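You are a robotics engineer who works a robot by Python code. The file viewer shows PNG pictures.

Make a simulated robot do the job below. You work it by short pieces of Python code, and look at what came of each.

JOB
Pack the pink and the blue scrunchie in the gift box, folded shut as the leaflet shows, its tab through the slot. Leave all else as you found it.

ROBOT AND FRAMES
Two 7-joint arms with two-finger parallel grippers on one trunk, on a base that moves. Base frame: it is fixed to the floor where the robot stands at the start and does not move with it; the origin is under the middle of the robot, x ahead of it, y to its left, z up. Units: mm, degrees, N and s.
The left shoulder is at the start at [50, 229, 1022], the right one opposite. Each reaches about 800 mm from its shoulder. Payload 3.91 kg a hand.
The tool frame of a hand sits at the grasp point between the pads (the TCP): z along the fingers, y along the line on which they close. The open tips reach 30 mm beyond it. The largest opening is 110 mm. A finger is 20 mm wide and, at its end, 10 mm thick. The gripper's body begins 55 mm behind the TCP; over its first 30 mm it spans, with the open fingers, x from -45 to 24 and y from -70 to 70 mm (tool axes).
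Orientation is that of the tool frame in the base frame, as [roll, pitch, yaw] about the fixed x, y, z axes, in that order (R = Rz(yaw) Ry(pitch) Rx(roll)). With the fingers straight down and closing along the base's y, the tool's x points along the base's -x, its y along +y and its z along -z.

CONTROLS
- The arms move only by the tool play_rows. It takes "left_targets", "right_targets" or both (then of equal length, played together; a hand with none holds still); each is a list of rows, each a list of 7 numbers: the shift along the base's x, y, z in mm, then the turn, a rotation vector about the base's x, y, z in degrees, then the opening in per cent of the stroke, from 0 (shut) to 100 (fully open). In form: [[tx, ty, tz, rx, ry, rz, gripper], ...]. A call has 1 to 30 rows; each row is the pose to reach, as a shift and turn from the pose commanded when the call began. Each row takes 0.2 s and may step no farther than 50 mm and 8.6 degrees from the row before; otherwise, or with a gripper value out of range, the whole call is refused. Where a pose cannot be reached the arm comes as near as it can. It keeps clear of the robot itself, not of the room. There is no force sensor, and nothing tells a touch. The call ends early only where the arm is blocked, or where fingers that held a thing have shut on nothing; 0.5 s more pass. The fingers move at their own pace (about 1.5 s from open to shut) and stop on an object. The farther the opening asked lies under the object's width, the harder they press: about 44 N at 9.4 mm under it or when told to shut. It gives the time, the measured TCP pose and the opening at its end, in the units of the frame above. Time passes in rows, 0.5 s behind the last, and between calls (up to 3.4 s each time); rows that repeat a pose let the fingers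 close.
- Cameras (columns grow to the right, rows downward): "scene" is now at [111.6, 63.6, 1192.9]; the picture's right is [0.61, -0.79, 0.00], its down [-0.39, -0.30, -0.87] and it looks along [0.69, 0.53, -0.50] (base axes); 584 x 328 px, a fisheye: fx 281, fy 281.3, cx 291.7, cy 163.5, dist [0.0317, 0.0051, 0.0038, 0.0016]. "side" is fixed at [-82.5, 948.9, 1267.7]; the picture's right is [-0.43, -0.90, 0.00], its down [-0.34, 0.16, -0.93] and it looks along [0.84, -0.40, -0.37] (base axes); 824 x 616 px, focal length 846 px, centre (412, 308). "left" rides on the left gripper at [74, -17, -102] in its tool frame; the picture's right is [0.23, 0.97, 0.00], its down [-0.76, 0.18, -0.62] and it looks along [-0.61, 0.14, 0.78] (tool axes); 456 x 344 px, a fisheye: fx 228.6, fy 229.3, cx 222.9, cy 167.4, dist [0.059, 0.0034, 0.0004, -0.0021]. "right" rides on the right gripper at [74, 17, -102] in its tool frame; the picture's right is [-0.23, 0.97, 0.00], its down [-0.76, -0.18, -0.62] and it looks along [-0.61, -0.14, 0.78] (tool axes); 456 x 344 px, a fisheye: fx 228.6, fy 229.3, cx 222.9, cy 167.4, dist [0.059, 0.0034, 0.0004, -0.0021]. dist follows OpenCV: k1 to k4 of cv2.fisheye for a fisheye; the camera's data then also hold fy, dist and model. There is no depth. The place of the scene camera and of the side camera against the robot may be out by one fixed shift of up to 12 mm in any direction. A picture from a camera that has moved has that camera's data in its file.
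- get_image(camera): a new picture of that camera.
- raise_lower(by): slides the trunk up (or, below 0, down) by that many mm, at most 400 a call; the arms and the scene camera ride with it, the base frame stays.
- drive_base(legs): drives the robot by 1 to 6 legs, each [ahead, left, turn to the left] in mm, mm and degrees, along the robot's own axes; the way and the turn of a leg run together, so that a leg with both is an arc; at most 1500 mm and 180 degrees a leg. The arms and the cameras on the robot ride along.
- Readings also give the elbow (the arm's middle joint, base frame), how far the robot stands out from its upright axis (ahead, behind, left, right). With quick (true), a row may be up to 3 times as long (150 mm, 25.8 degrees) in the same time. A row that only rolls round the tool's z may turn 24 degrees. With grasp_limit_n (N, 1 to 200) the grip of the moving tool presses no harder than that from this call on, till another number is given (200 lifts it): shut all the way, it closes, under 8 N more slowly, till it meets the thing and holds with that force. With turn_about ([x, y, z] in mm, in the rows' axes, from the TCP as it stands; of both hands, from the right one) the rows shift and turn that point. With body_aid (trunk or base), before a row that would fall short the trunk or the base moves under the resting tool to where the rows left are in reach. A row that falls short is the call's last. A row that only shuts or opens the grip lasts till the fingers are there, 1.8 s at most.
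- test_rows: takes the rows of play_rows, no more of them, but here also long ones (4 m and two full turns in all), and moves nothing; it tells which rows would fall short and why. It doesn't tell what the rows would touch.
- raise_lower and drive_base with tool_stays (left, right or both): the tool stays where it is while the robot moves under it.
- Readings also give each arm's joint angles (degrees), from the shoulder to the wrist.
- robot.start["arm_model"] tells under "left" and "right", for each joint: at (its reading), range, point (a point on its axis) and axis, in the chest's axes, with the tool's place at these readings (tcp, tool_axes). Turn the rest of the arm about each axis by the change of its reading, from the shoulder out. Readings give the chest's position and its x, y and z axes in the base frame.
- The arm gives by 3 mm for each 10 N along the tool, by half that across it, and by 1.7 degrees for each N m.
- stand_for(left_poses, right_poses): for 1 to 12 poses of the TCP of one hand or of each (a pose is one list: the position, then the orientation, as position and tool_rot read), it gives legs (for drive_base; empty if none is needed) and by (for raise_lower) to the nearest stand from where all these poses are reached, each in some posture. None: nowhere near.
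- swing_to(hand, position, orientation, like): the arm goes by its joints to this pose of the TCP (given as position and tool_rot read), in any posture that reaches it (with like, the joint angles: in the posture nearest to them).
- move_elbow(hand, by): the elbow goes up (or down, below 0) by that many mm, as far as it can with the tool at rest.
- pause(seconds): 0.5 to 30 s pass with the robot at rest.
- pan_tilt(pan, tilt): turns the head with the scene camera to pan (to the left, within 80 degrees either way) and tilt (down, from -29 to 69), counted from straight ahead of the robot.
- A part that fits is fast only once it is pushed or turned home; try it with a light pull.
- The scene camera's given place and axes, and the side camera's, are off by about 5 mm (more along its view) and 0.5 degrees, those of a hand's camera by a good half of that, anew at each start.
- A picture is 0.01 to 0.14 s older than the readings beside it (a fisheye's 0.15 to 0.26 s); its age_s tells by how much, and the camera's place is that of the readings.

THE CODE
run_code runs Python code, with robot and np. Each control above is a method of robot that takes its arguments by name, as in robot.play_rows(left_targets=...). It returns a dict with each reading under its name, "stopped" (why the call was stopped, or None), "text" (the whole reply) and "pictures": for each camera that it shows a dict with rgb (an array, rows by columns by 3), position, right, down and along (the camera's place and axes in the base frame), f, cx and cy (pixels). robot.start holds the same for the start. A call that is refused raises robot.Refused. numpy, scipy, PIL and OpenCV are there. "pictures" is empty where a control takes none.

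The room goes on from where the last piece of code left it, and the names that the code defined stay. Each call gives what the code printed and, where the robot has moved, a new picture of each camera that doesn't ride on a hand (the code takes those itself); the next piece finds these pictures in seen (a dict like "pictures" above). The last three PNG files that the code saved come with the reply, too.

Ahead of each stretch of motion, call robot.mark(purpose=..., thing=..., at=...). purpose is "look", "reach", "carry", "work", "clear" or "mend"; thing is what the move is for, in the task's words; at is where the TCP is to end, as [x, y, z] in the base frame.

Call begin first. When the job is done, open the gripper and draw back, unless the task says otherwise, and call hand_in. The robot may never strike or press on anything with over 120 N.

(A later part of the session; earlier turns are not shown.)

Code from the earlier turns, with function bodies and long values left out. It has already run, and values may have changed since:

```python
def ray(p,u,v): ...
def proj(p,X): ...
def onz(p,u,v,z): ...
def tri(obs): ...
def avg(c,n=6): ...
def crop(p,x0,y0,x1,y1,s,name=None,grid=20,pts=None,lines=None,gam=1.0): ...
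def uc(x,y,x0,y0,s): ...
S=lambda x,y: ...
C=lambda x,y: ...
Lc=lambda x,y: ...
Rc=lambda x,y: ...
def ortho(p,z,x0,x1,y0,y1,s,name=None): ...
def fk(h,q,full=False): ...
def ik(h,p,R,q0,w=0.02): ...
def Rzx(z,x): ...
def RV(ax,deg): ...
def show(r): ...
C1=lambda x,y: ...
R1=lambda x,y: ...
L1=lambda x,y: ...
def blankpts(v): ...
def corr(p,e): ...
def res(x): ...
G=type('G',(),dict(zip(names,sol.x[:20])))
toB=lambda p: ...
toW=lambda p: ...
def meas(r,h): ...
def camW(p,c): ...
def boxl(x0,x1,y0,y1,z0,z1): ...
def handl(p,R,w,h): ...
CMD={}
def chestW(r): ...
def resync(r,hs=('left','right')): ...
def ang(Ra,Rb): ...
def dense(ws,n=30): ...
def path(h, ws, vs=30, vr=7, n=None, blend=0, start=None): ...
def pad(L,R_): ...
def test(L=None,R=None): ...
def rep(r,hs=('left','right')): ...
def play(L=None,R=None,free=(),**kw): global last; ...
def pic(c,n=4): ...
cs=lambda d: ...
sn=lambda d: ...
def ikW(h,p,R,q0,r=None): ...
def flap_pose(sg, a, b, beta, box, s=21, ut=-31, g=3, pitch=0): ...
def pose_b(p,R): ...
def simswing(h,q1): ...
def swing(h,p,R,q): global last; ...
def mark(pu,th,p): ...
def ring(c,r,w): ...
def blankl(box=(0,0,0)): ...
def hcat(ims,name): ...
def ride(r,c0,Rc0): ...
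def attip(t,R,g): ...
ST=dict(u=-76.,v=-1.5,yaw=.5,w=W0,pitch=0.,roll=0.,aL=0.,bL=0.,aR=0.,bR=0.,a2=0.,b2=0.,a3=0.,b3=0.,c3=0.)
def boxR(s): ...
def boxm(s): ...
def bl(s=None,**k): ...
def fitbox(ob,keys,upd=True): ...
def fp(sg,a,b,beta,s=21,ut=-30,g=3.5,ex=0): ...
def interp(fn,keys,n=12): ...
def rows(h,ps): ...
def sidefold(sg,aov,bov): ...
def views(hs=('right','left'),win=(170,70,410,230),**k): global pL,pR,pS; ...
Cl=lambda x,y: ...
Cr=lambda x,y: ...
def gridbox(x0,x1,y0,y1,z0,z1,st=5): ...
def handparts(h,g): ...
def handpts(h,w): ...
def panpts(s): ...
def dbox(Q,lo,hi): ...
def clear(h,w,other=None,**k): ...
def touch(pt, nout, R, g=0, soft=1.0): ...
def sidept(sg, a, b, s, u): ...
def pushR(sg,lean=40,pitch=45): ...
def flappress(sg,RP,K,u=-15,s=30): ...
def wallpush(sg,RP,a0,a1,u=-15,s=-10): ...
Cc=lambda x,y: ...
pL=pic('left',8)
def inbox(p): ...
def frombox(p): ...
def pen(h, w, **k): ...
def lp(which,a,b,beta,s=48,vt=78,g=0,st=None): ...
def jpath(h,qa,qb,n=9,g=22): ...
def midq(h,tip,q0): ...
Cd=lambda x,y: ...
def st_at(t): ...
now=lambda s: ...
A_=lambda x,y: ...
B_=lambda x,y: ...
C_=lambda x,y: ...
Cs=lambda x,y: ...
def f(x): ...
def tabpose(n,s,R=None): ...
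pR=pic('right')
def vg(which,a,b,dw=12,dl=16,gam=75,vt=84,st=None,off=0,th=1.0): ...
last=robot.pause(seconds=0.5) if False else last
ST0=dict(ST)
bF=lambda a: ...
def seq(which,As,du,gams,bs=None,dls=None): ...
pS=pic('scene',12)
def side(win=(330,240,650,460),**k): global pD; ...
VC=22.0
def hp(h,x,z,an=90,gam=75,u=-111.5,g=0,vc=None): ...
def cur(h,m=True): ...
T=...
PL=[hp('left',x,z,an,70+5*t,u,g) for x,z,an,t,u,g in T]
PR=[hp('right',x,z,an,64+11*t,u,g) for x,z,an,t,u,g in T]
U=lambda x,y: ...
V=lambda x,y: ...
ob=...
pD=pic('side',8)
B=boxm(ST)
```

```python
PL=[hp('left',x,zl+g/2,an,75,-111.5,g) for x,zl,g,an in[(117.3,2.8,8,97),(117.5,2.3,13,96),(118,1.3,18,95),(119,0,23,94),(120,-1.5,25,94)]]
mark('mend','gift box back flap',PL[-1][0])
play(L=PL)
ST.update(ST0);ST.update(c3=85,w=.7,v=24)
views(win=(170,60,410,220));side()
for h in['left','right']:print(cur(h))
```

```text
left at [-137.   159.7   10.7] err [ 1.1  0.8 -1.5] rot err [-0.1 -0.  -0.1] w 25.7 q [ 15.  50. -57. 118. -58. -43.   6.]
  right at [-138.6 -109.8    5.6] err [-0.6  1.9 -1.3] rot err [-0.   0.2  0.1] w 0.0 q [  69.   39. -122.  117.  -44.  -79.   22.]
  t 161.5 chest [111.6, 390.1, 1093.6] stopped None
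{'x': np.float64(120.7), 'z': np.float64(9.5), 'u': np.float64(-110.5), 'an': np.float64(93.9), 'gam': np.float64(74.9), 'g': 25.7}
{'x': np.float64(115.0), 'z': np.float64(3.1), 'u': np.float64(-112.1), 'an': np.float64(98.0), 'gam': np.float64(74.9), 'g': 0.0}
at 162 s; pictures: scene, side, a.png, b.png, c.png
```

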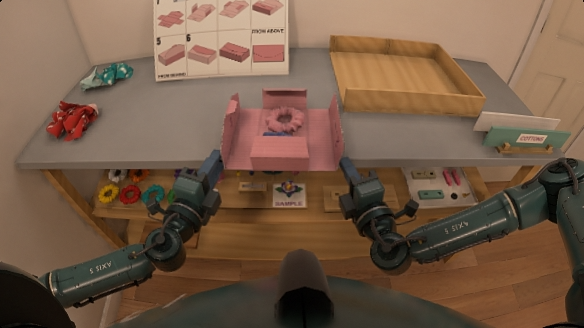

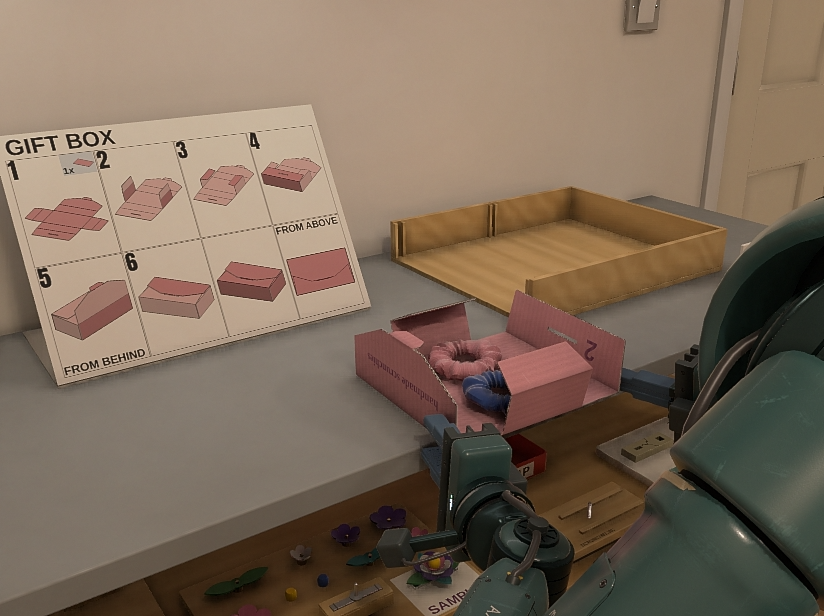

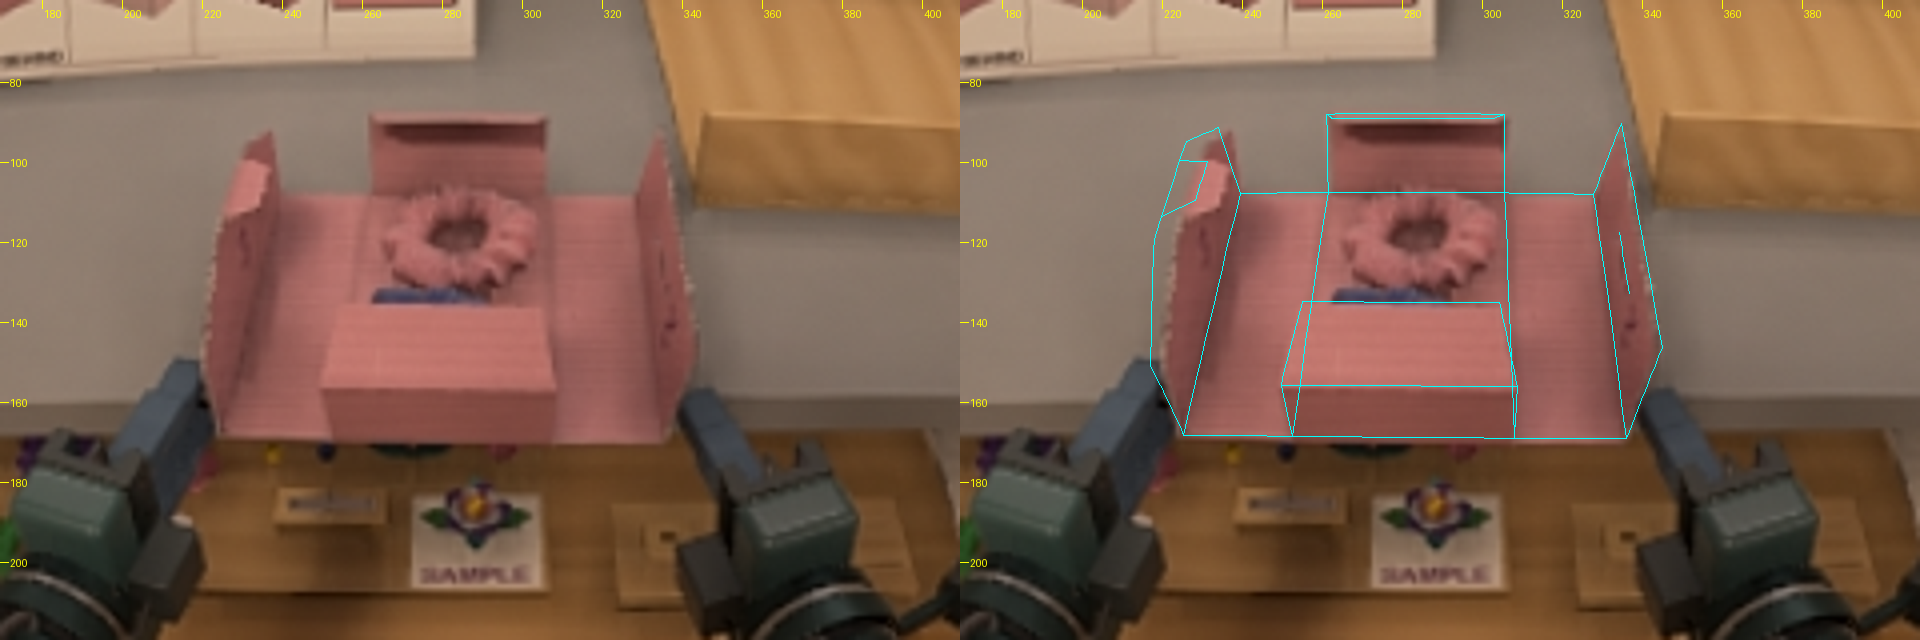

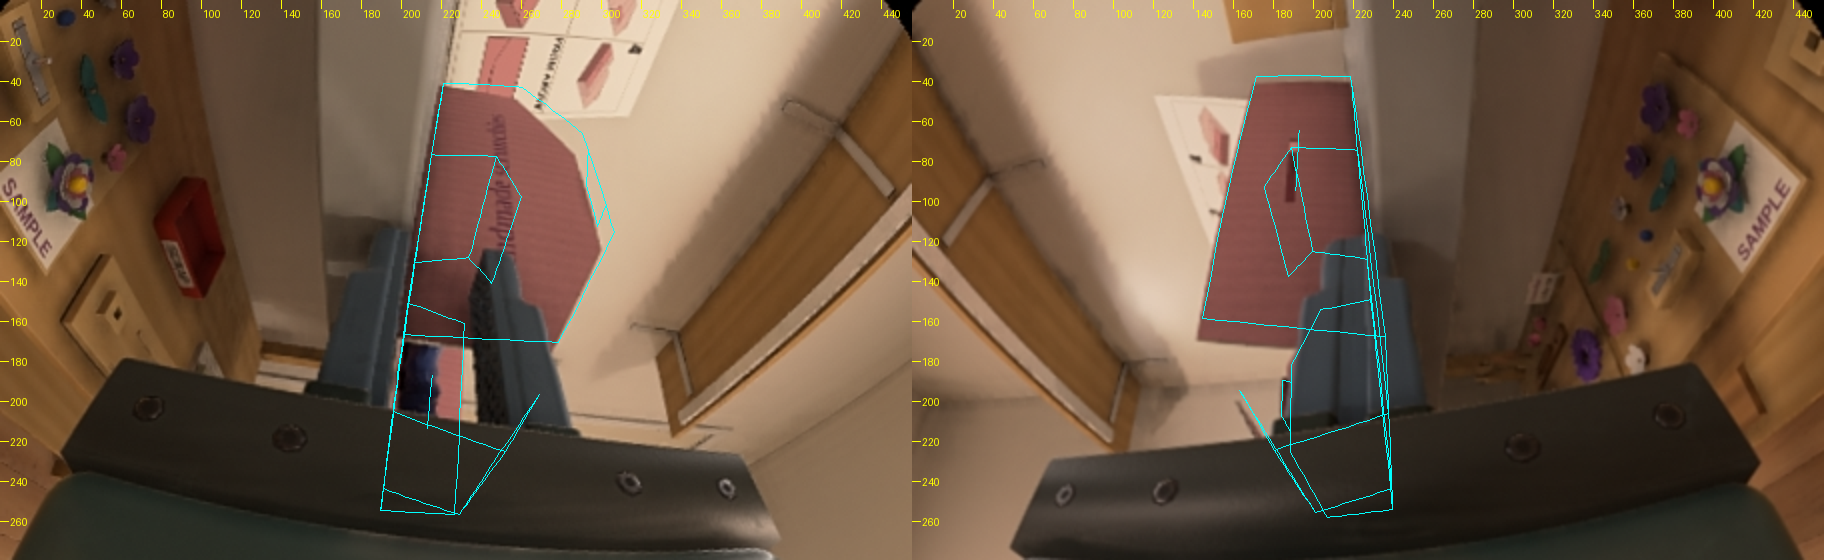

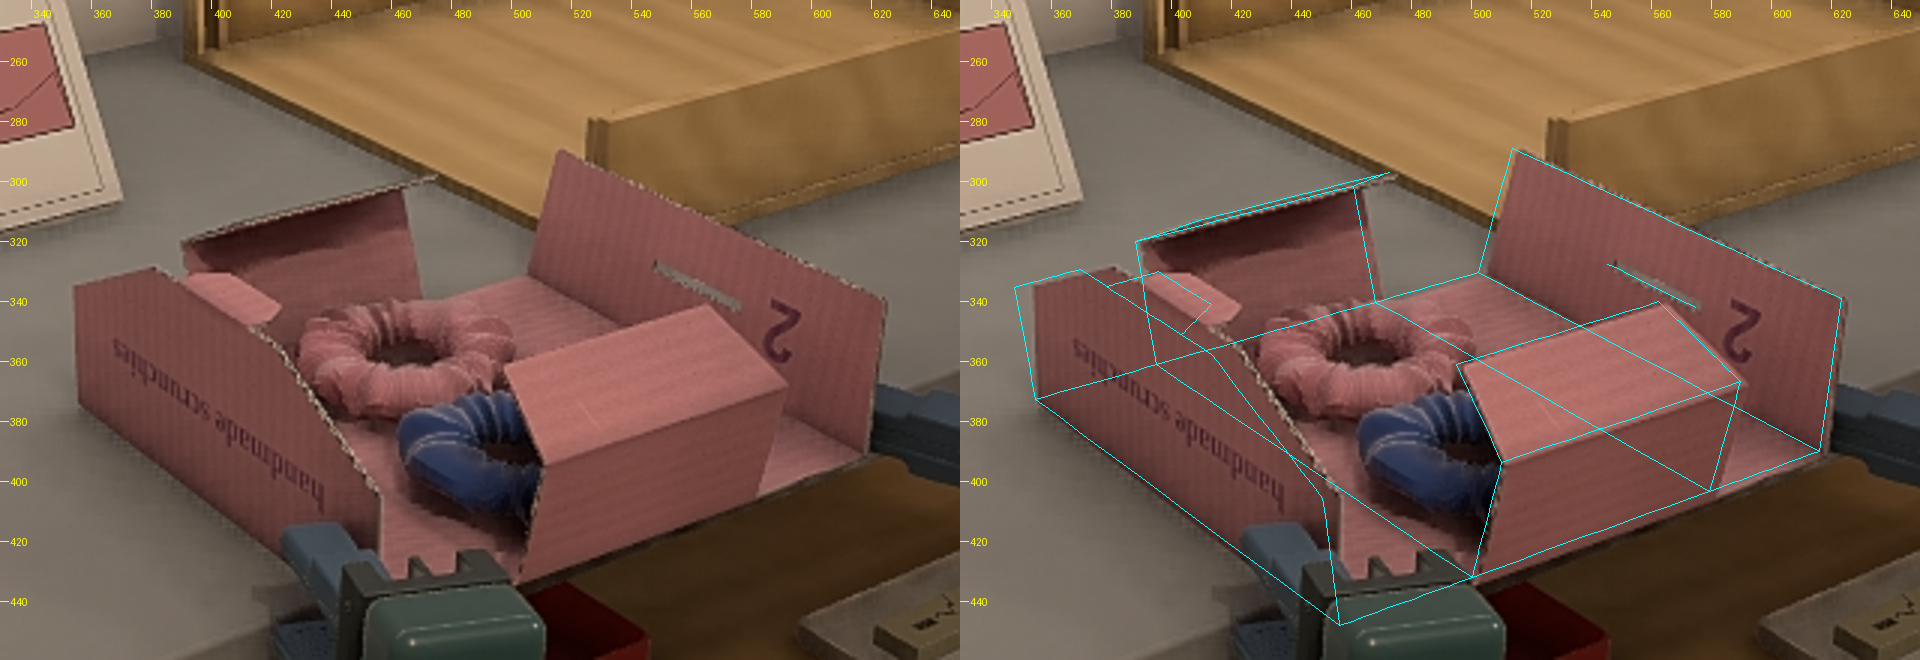

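```python
U=lambda x,y:uc(x,y,330,240,3)
ob=[(pD,k,U(*xy)) for k,xy in dict(f3R=(74,286),c3R=(80,404),f3L=(380,494),g3R=(155,267),f2R=(559,149),f2L=(886,299),c2L=(866,452),c2R=(527,275),LwF=(787,385),LwB=(544,465),L1F=(707,305),L1B=(503,368),baseFL=(758,493),baseBL=(517,581),RwB=(182,243),R1F=(437,177),slotR=(653,264),slotL=(742,307),tipR=(230,274),tipL=(281,308)).items()]
V=lambda x,y:uc(x,y,170,60,4)
ob+=[(pS,k,V(*xy)) for k,xy in dict(c3R=(281,194),c2R=(636,197),c2L=(668,441),c3L=(222,436),f3R=(271,132),f2R=(661,131),baseFL=(553,441),LwF=(556,388),LwB=(321,385),L1F=(539,308),L1B=(342,305)).items()]
ST.update(b3=88)
fitbox(ob,['u','v','w','yaw','a2','a3','b2','b3','c3'])
def tips():
    for h in ['left','right']:
        p,R=meas(last,h);g=last[h+'_width']
        print(h,[boxR(ST).T@(p+R@np.array([-9.5,sy*g/2,30])-[ST['u'],ST['v'],ST['w']]) for sy in(-1,1)])
tips()
B=boxm(ST)
for k in ['c2L','c3L','f2L','f3L','tipL','tipR','baseFR','baseFL']: print(k,boxR(ST).T@(B[k]-[ST['u'],ST['v'],ST['w']]),B[k])
hcat([crop(pR,180,100,270,190,10),crop(pL,170,100,280,190,9)],'a.png')
```

```text
{'u': -28.9, 'v': 23.3, 'w': 0.7, 'yaw': 89.2, 'a2': 1.0, 'a3': -1.2, 'b2': 79.3, 'b3': 90.2, 'c3': 87.1} res [0.5, -0.2, 0.5, -0.4, 0.9, 0.9, -1.5, -0.9, -0.2, -0.1, 0.1, 0.4, 0.1, 0.3, -0.3, -0.8, -0.1, 0.0, 0.6, 0.0, -0.7, -0.0, -0.7, -0.4, -0.8, 0.6, -0.4, -0.1, -0.1, -0.0, -0.1, -1.1, 0.3, 0.2, -0.1, 0.3, -0.1, 0.2, 0.6, -0.2, 0.4, 0.7, 0.2, -0.1, -0.3, 0.5, 0.4, 0.8, 0.1, -0.5, 0.3, -1.4, 0.3, 0.5, 0.3, 0.9, -0.2, 0.9, 0.3, -0.2, -0.1, 0.1]
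left [array([119.1,  83.2,  -4. ]), array([117.4,  83.2,  21.7])]
right [array([-117.5,   81.6,    2.4]), array([-117.5,   81.6,    2.4])]
c2L [-111.2  101.3    0.9] [-131.7  -86.5    1.6]
c3L [111.2 101.3  -1.1] [-128.7  135.9   -0.5]
f2L [-121.1   95.    58.7] [-125.6  -96.5   59.4]
f3L [112.1 101.3  49.4] [-128.7  136.8   50.1]
tipL [95.  17.2 80.5] [-44.8 118.6  81.2]
tipR [ 95.  -17.2  80.5] [-10.5 118.1  81.2]
baseFR [ -55.3 -101.3    0. ] [ 71.6 -33.4   0.7]
baseFL [-55.3 101.3   0. ] [-131.   -30.6    0.7]
at 162 s; pictures: a.png
```

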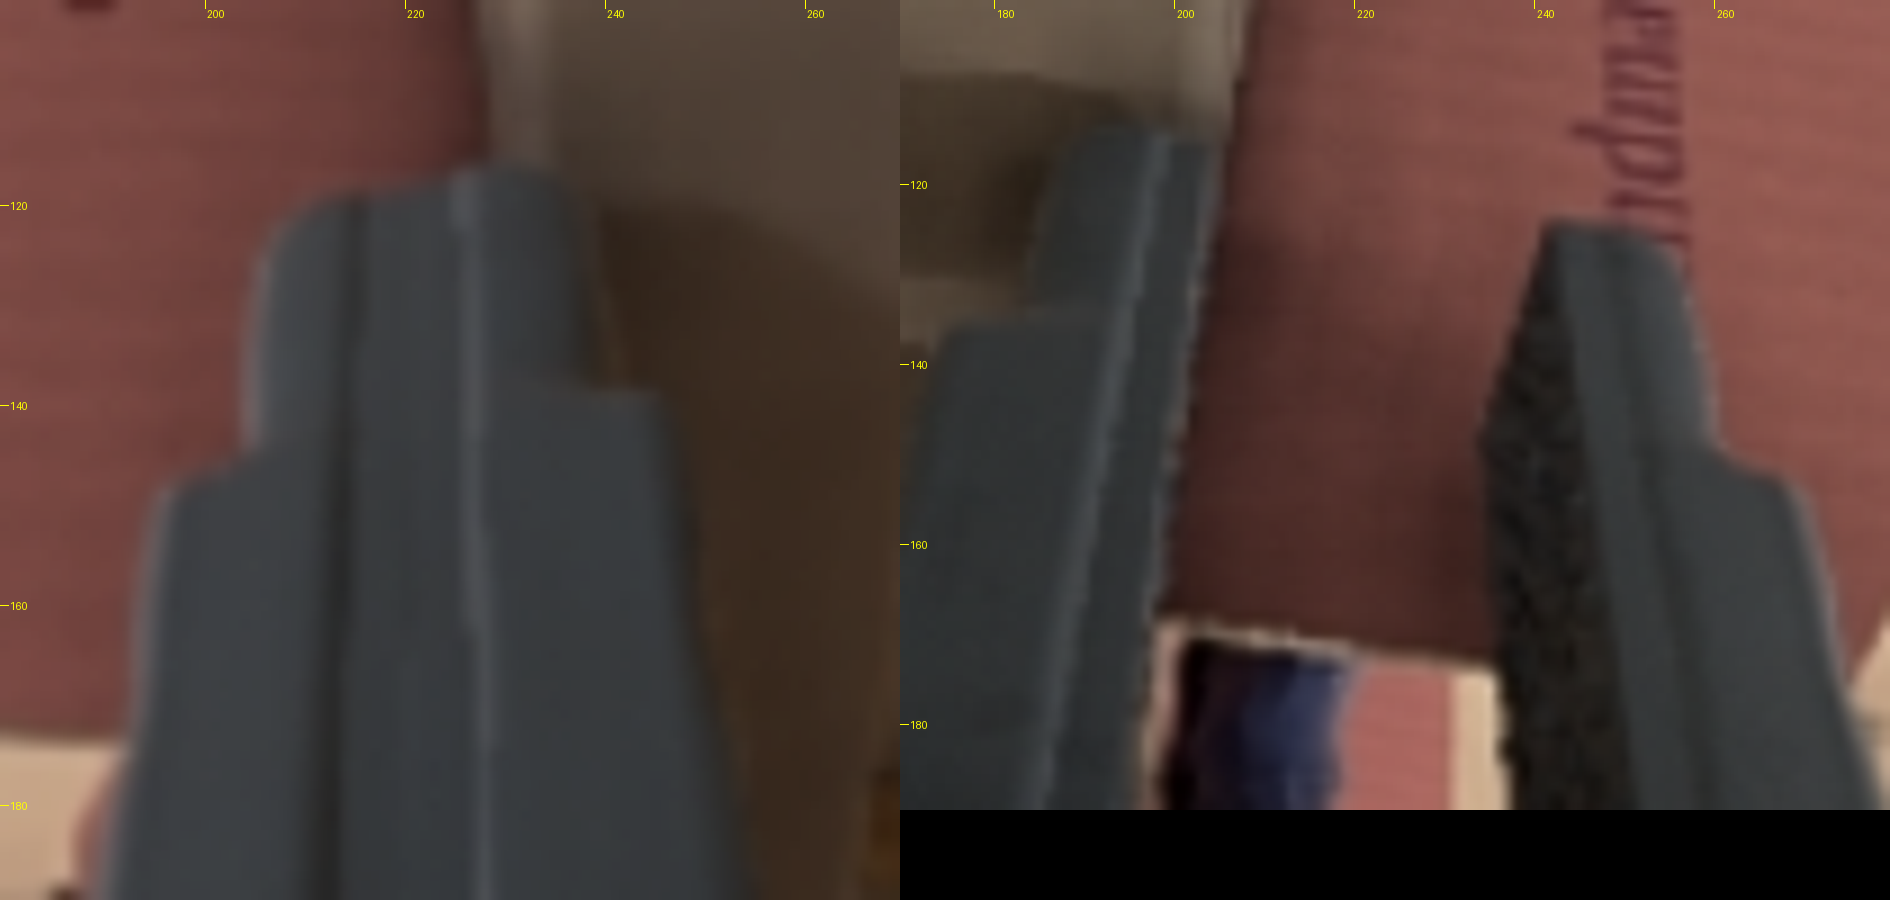

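```python
CMD['left'][0]=CMD['left'][0]+[.5,.7,-.9];CMD['right'][0]=CMD['right'][0]+[-.6,1.4,-1.1]
VC=24.5
T=[(118,7,96,0,12),(117.7,4,97,0,0),(116.8,2.5,98,0,0),(115,2.2,98,0,0),(112.6,2.2,98,0,0),(111,4.5,98,0,0),(110.3,11,98,0,0),(109.9,18,97,4,0),(109.2,22,96,14,0),(107,27.5,95,26,0),(103.5,33.5,93,37,0),(99.5,38.5,92,45,0),(95.5,42,91,49,0),(93,44,90,50,0)]
PL=[hp('left',x,z,an,75,-112.3+d+1.5*(1-d/50),g) for x,z,an,d,g in T]
PR=[hp('right',min(x,117.5),z if i>1 else 2.8,an if i>1 else 98,75,-112.3+d-1.5*(1-d/50),0) for i,(x,z,an,d,g) in enumerate(T)]
print([clear('left',l,other=r).split('; ')[4] for l,r in zip(PL,PR)])
r=robot.test_rows(left_targets=rows('left',PL),right_targets=rows('right',PR));print(r['text'])
assert 'every row is in reach' in r['text']
mark('work','gift box front and back flaps',PR[-1][0])
play(L=PL,R=PR)
ST.update(u=ST['u']+50,v=VC,yaw=90,a2=49,a3=49)
views(win=(170,40,410,200));side(win=(300,220,620,440))
for h in['left','right']:print(cur(h))
```

```text
['table 7', 'table 7', 'table 7', 'table 7', 'table 7', 'table 7', 'table 8', 'table 11', 'table 12', 'table 16', 'table 19', 'table 24', 'table 27', 'table 29']
every row is in reach
  left at [-89.5 135.3  43.8] err [-0.7  0.9 -0.2] rot err [-0.1 -0.1  0. ] w 0.1 q [ 24.  44. -57. 114. -47. -42.   1.]
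  right at [-87.  -86.2  45.5] err [ 1.8 -0.8  1.5] rot err [-0.3  0.2  0. ] w 0.0 q [  73.   36. -116.  112.  -37.  -74.   27.]
  t 165.3 chest [111.6, 390.1, 1094.2] stopped None
{'x': np.float64(93.9), 'z': np.float64(43.8), 'u': np.float64(-63.0), 'an': np.float64(89.9), 'gam': np.float64(75.0), 'g': 0.1}
{'x': np.float64(93.7), 'z': np.float64(45.3), 'u': np.float64(-60.5), 'an': np.float64(90.3), 'gam': np.float64(74.9), 'g': 0.0}
at 165 s; pictures: scene, side, a.png, b.png, c.png
```

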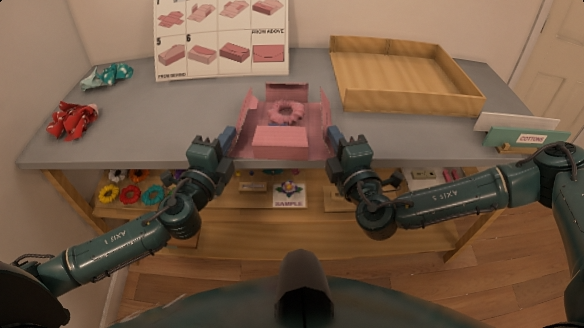

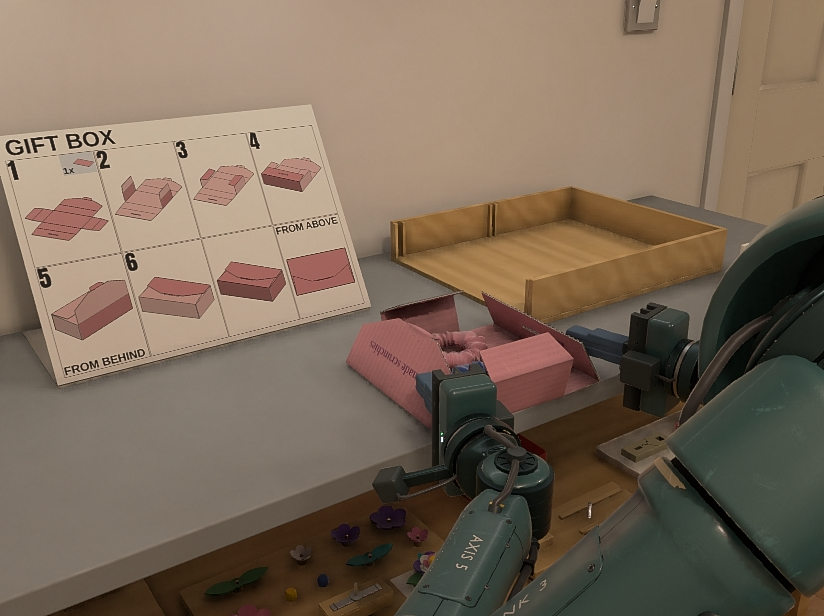

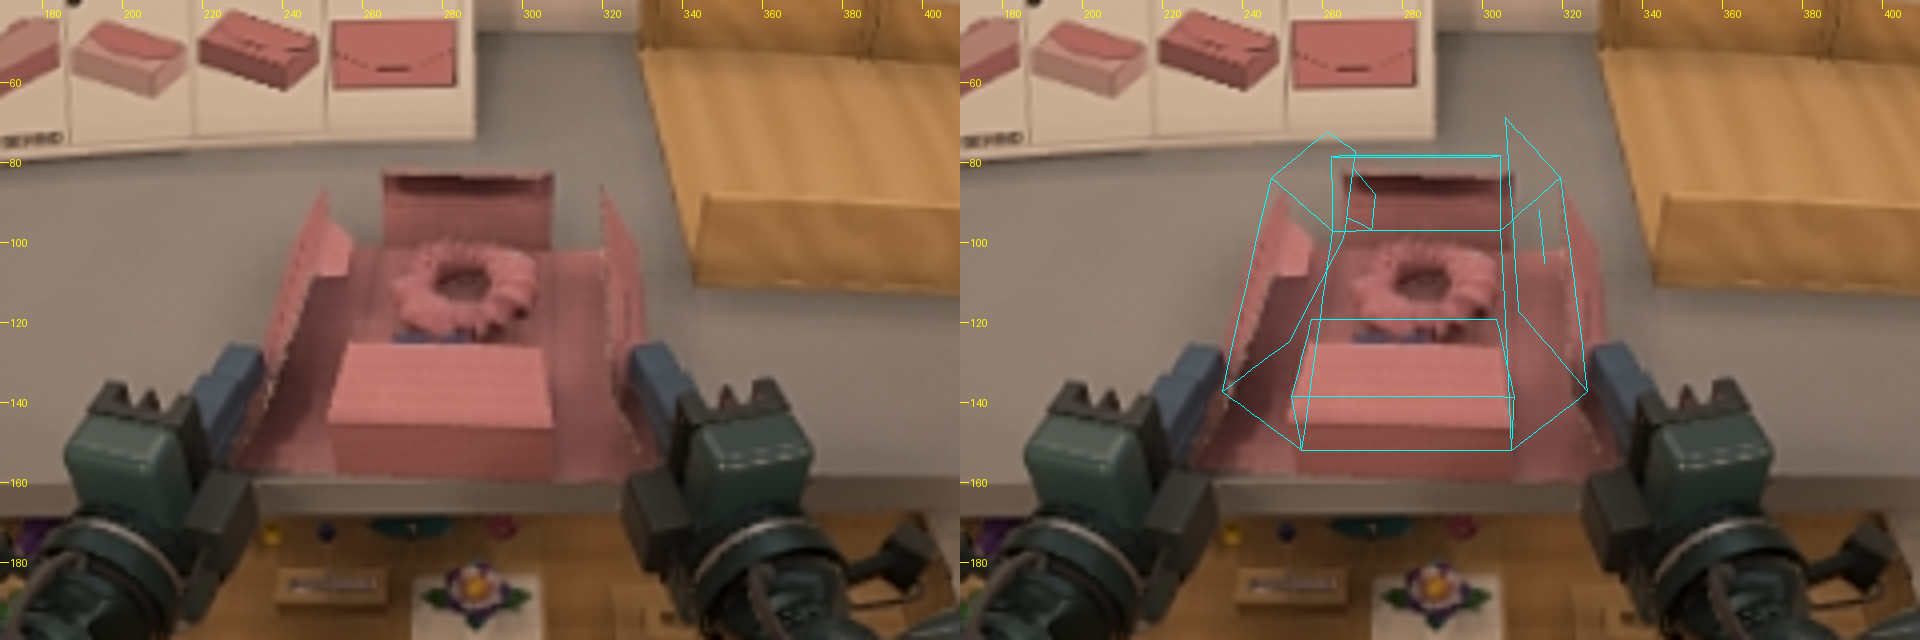

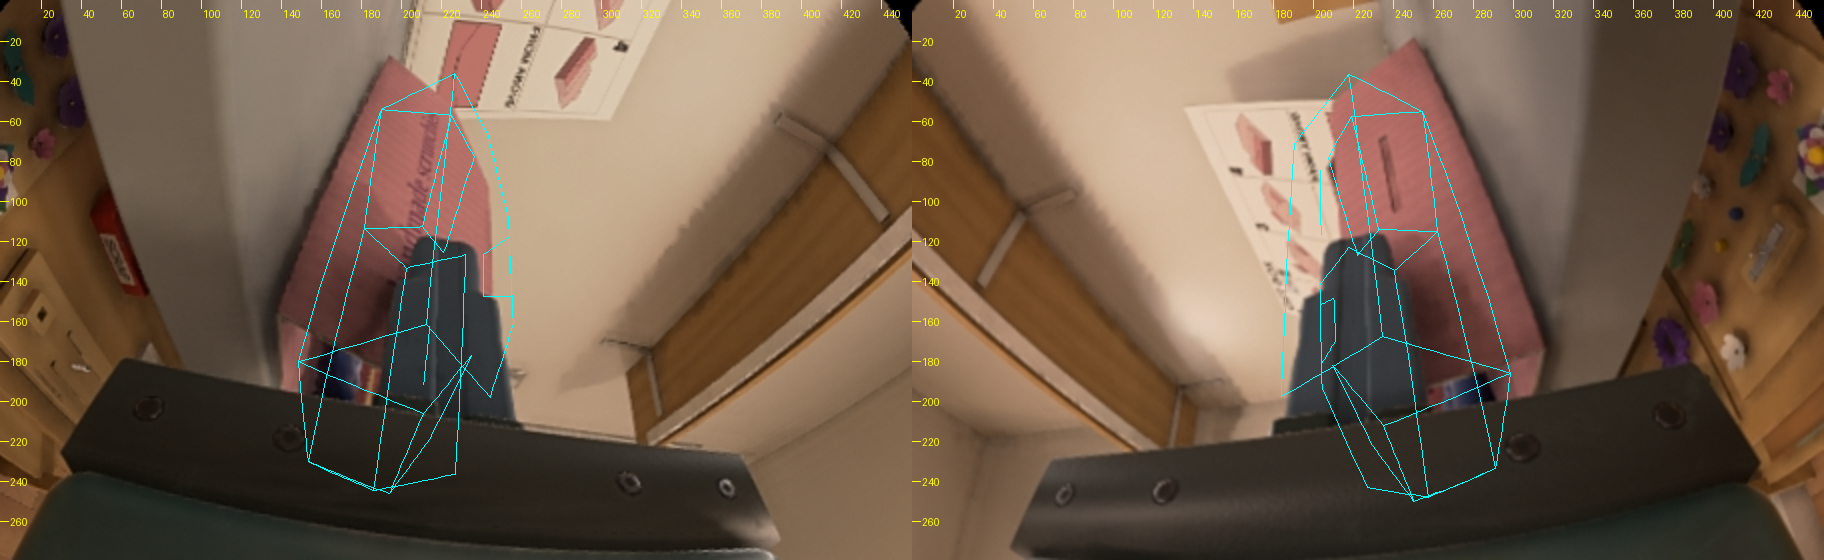

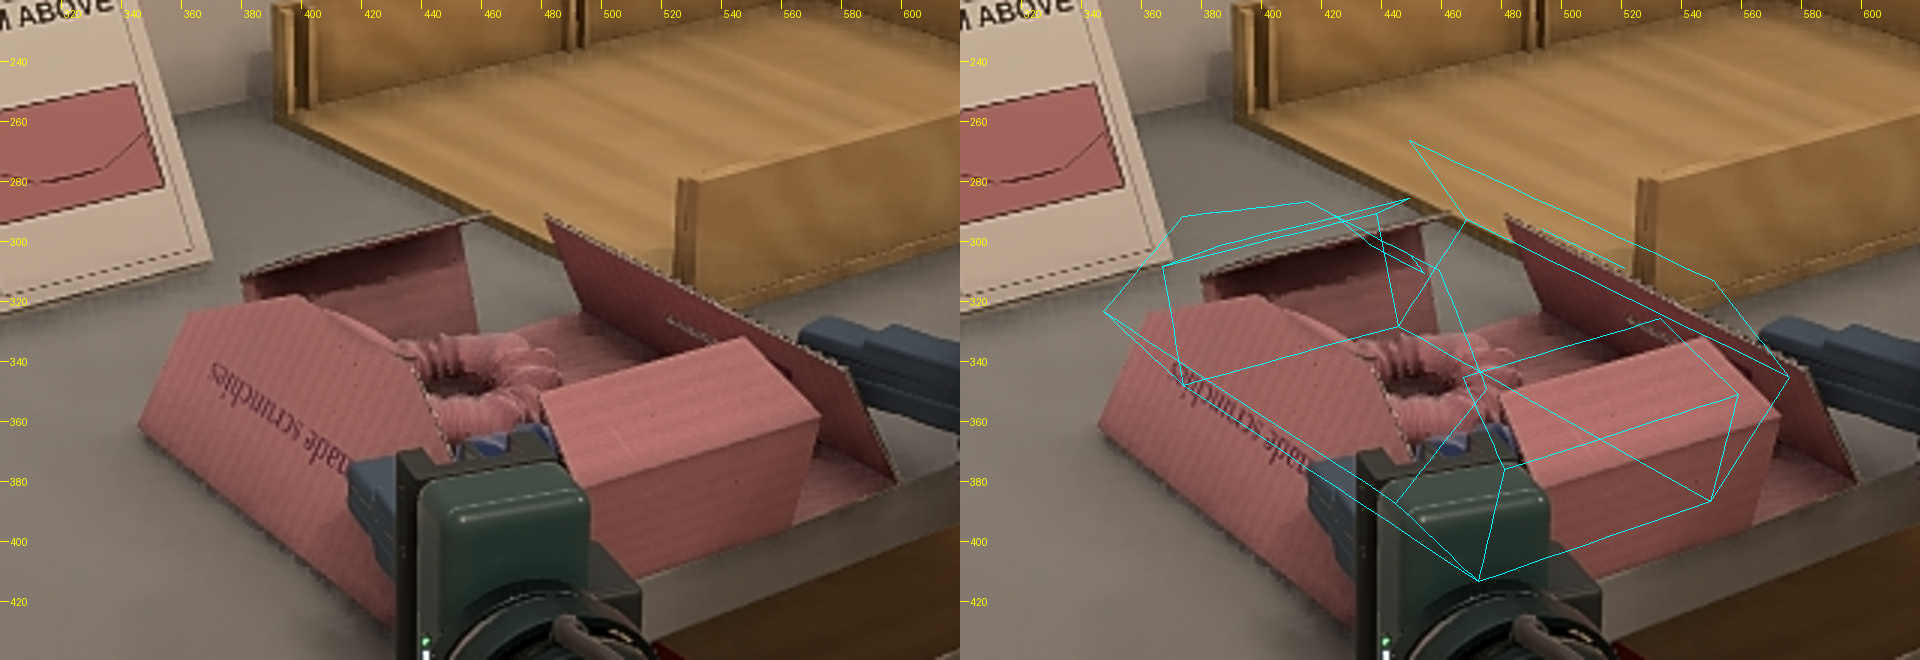

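```python
U=lambda x,y:uc(x,y,300,220,3)
ob=[(pD,k,U(*xy)) for k,xy in dict(f3R=(189,313),c3R=(139,427),g3R=(296,295),f2R=(545,215),f2L=(848,370),c2L=(898,483),c2R=(583,313),LwF=(821,415),LwB=(577,489),L1F=(740,337),L1B=(540,395),baseFL=(792,525),RwB=(241,276),R1F=(490,213),slotR=(667,318)).items()]
V=lambda x,y:uc(x,y,170,40,4)
ob+=[(pS,k,V(*xy)) for k,xy in dict(c3R=(293,247),c2R=(637,252),f3R=(324,187),f2R=(602,183),baseFL=(552,479),LwF=(554,426),LwB=(328,421),L1F=(538,347),L1B=(350,344)).items()]
ST.update(u=0,a2=2,a3=2,b2=115,b3=115)
fitbox(ob,['u','v','w','yaw','a2','a3','b2','b3','roll'])
tips()
B=boxm(ST)
for k in ['c2L','c3L','f2L','f3L','baseFR','baseFL','baseBL']: print(k,B[k])
```

```text
{'u': 0.9, 'v': 21.6, 'w': 0.8, 'yaw': 88.4, 'a2': 0.8, 'a3': 0.7, 'b2': 115.9, 'b3': 118.6, 'roll': 0.0} res [0.3, 0.3, 0.0, 0.2, -0.2, -0.6, -0.0, 0.4, 0.2, -0.2, 1.3, 0.5, -0.5, -0.8, -0.7, 0.1, 0.2, 0.2, 0.3, 0.0, -0.9, -0.1, -0.4, -0.6, -0.6, 0.3, -0.2, -0.6, 0.0, -0.2, 0.3, -0.2, 0.1, -0.1, 0.4, 0.5, 0.1, 0.9, 0.2, 0.4, 0.3, 0.5, -0.2, 0.5, 0.4, 0.1, -0.2, -0.0]
left [array([94.9, 66.6, 43. ]), array([94.9, 66.6, 43.1])]
right [array([-92.5,  58.8,  44.5]), array([-92.5,  58.8,  44.5])]
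c2L [-103.5  -86.7    1.6]
c3L [-97.2 135.7   1.6]
f2L [-96.5 -60.6  54. ]
f3L [-97.9 111.   45.7]
baseFR [100.5 -36.6   0.7]
baseFL [-101.9  -30.8    0.9]
baseBL [-98.8  79.8   0.9]
at 165 s; pictures: none, as the robot has not moved
```

```python
def wp(which,a,t=34,At=14.5,beta=22,g=0,st=None,lead=0,dn=0):
    S_=st or ST;sg=-1 if which==2 else 1;A=np.array([0,-1.,0]);tv=lambda d:np.array([sg*cs(d),0,sn(d)])
    tip=np.array([sg*G.a,G.b,0])+t*tv(a)+(dn-.75)*tv(a+90)+At*A
    R=Rzx(cs(beta)*A-sn(beta)*tv(a+lead),sn(beta)*A+cs(beta)*tv(a+lead))
    Rb=boxR(S_);return [Rb@(tip-30*R[:,2])+[S_['u'],S_['v'],S_['w']],Rb@R,g]
S1={**ST,'u':-29,'v':22.5,'yaw':90,'w':1.1,'roll':0,'pitch':0,'a2':0,'a3':0,'b2':79,'b3':90}
PL=[hp('left',93,44,90,75,u) for u in(-66,-75,-85,-92.5,-95)]+[hp('left',x,z,90,75,u,g) for x,z,u,g in[(102,44.5,-95,0),(112,45,-95.5,4),(117,44,-103,10)]]
PR=[hp('right',93,44,90,75,u) for u in(-65.5,-73,-81.5,-88,-90)]+[hp('right',x,z,90,75,u,g) for x,z,u,g in[(106,45,-90,0),(122,45,-90.5,4),(130,44,-99,10)]]
eL=wp(3,0,At=-11,g=16,st=S1);eR=wp(2,0,At=-11,g=16,st=S1)
PL+=path('left',[hp('left',117,36,90,73,-146,16),eL],vs=20,n=7,blend=5,start=PL[-1])
PR+=path('right',[hp('right',128,36,90,73,-146,16),eR],vs=20,n=7,blend=5,start=PR[-1])
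k={x:S1[x] for x in S1 if x!='w'}
for l,r in zip(PL[6:],PR[6:]): print(l[0],clear('left',l,other=r,**k).split('; tray')[0],'|',r[0],clear('right',r,other=l,**k).split('; tray')[0])
r=robot.test_rows(left_targets=rows('left',PL),right_targets=rows('right',PR));print(r['text'])
r=robot.test_rows(left_targets=rows('left',PL+[wp(3,a,st=S1) for a in range(0,73,8)]),right_targets=rows('right',PR+[wp(2,a,st=S1) for a in range(0,73,8)]));print(r['text'])
for a in (40,60,66,70,74): print(a,clear('left',wp(3,a,st=S1),other=wp(2,a,st=S1),**{**k,'a2':a,'a3':a}))
```

```text
[-122.   153.4   45. ] fing-l3b 2; body-l3 52; wrist-l3 103; cam-l3 133; table 32 | [-117.  -114.4   45. ] fing-l2 1; body-l2 49; wrist-l2 101; cam-l2 133; table 30
[-129.5  158.4   44. ] fing-l3b 7; body-l3b 61; wrist-l3 112; cam-l3 141; table 29 | [-125.5 -122.4   44. ] fing-l2 5; body-l2 60; wrist-l2 111; cam-l2 144; table 29
[-136.5  158.6   42.7] fing-l3 7; body-l3 68; wrist-l3 119; cam-l3 145; table 28 | [-133.3 -122.3   42.7] fing-l2 5; body-l2 67; wrist-l2 119; cam-l2 149; table 27
[-151.4  158.9   39.9] fing-l3b 7; body-l3 82; wrist-l3 133; cam-l3 154; table 31 | [-149.6 -121.9   39.8] fing-l2 5; body-l2 83; wrist-l2 134; cam-l2 159; table 30
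[-167.   159.2   36.9] fing-l3b 13; body-l3 98; wrist-l3 149; cam-l3 164; table 41 | [-166.8 -121.5   36.9] fing-l2 16; body-l2 99; wrist-l2 151; cam-l2 168; table 41
[-171.2  150.2   27. ] fing-l3 14; body-l3 99; wrist-l3 150; cam-l3 159; table 42 | [-171.2 -110.4   27. ] fing-l2 16; body-l2 101; wrist-l2 152; cam-l2 163; table 42
[-170.3  138.9   15.9] fing-l3 10; body-l3 94; wrist-l3b 145; cam-l3 150; table 40 | [-170.3  -96.9   15.9] fing-l2 10; body-l2 95; wrist-l2 148; cam-l2 152; table 40
[-169.5  128.2    5.4] fing-w3 8; body-l3 90; wrist-l3 141; cam-l3 142; table 39 | [-169.5  -84.1    5.3] fing-w2 8; body-l2 90; wrist-l2 142; cam-l2 143; table 39
[-169.1  123.1    0.3] fing-w3 11; body-l3 87; wrist-l3 138; cam-l3 138; table 39 | [-169.1  -78.1    0.3] fing-w2 11; body-l2 87; wrist-l2 138; cam-l2 138; table 39
every row is in reach
every row is in reach
40 fing-w3 1; body-fL 62; wrist-fL 113; cam-l3 123; table 22; tray 285; leaflet 355; hands 100
60 fing-w3 1; body-fL 58; wrist-fL 109; cam-l3 123; table 27; tray 278; leaflet 355; hands 50
66 fing-w3 1; body-wL 57; wrist-wL 109; cam-w3 123; table 28; tray 276; leaflet 355; hands 36
70 fing-w3 1; body-wL 56; wrist-fL 109; cam-w3 123; table 29; tray 275; leaflet 355; hands 27
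74 fing-wL 0; body-wL 56; wrist-fL 108; cam-l3 123; table 30; tray 272; leaflet 355; hands 19
at 165 s; pictures: scene, side
```

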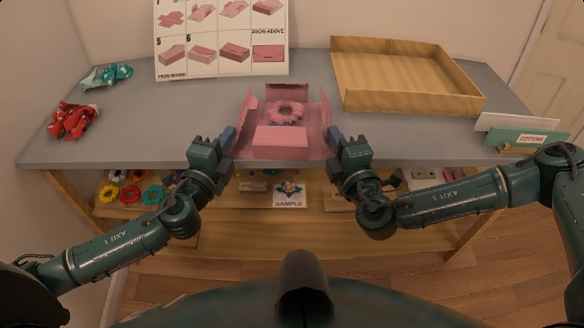

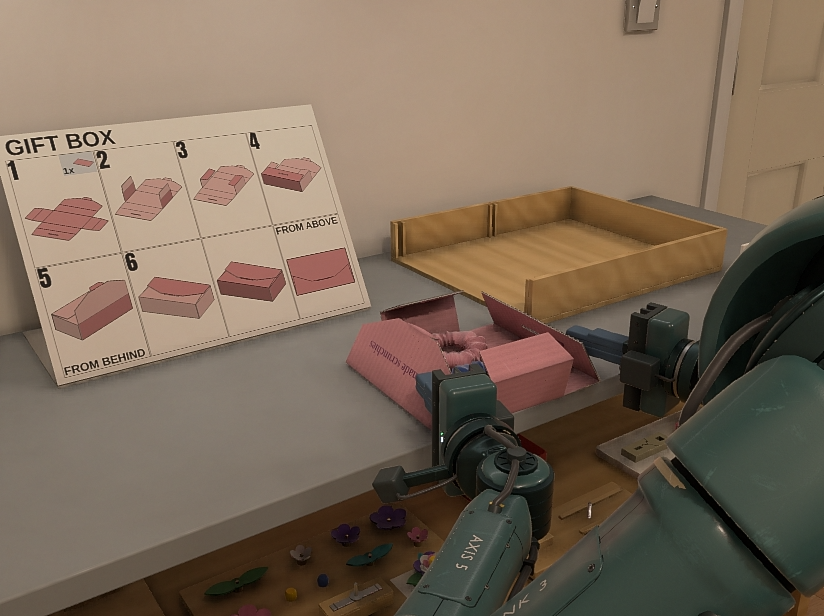

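```python
mark('mend','gift box front and back walls',PR[-1][0])
play(L=PL,R=PR,free=['left','right'])
ST.update(S1)
views(win=(170,60,410,220));side()
```

```text
left at [-170.4  122.3   -0.8] err [-1.3 -0.7 -1.2] rot err [-0.2 -0.1  0.1] w 15.5 q [ 11.  48. -59. 119. -67. -39.  13.]
  right at [-168.4  -79.6    1.4] err [ 0.7 -1.5  1. ] rot err [-0.1 -0.1  0.1] w 15.4 q [  66.   38. -124.  118.  -51.  -78.   29.]
  t 168.8 chest [112.0, 390.1, 1092.5] stopped None
at 169 s; pictures: scene, side, a.png, b.png, c.png
```

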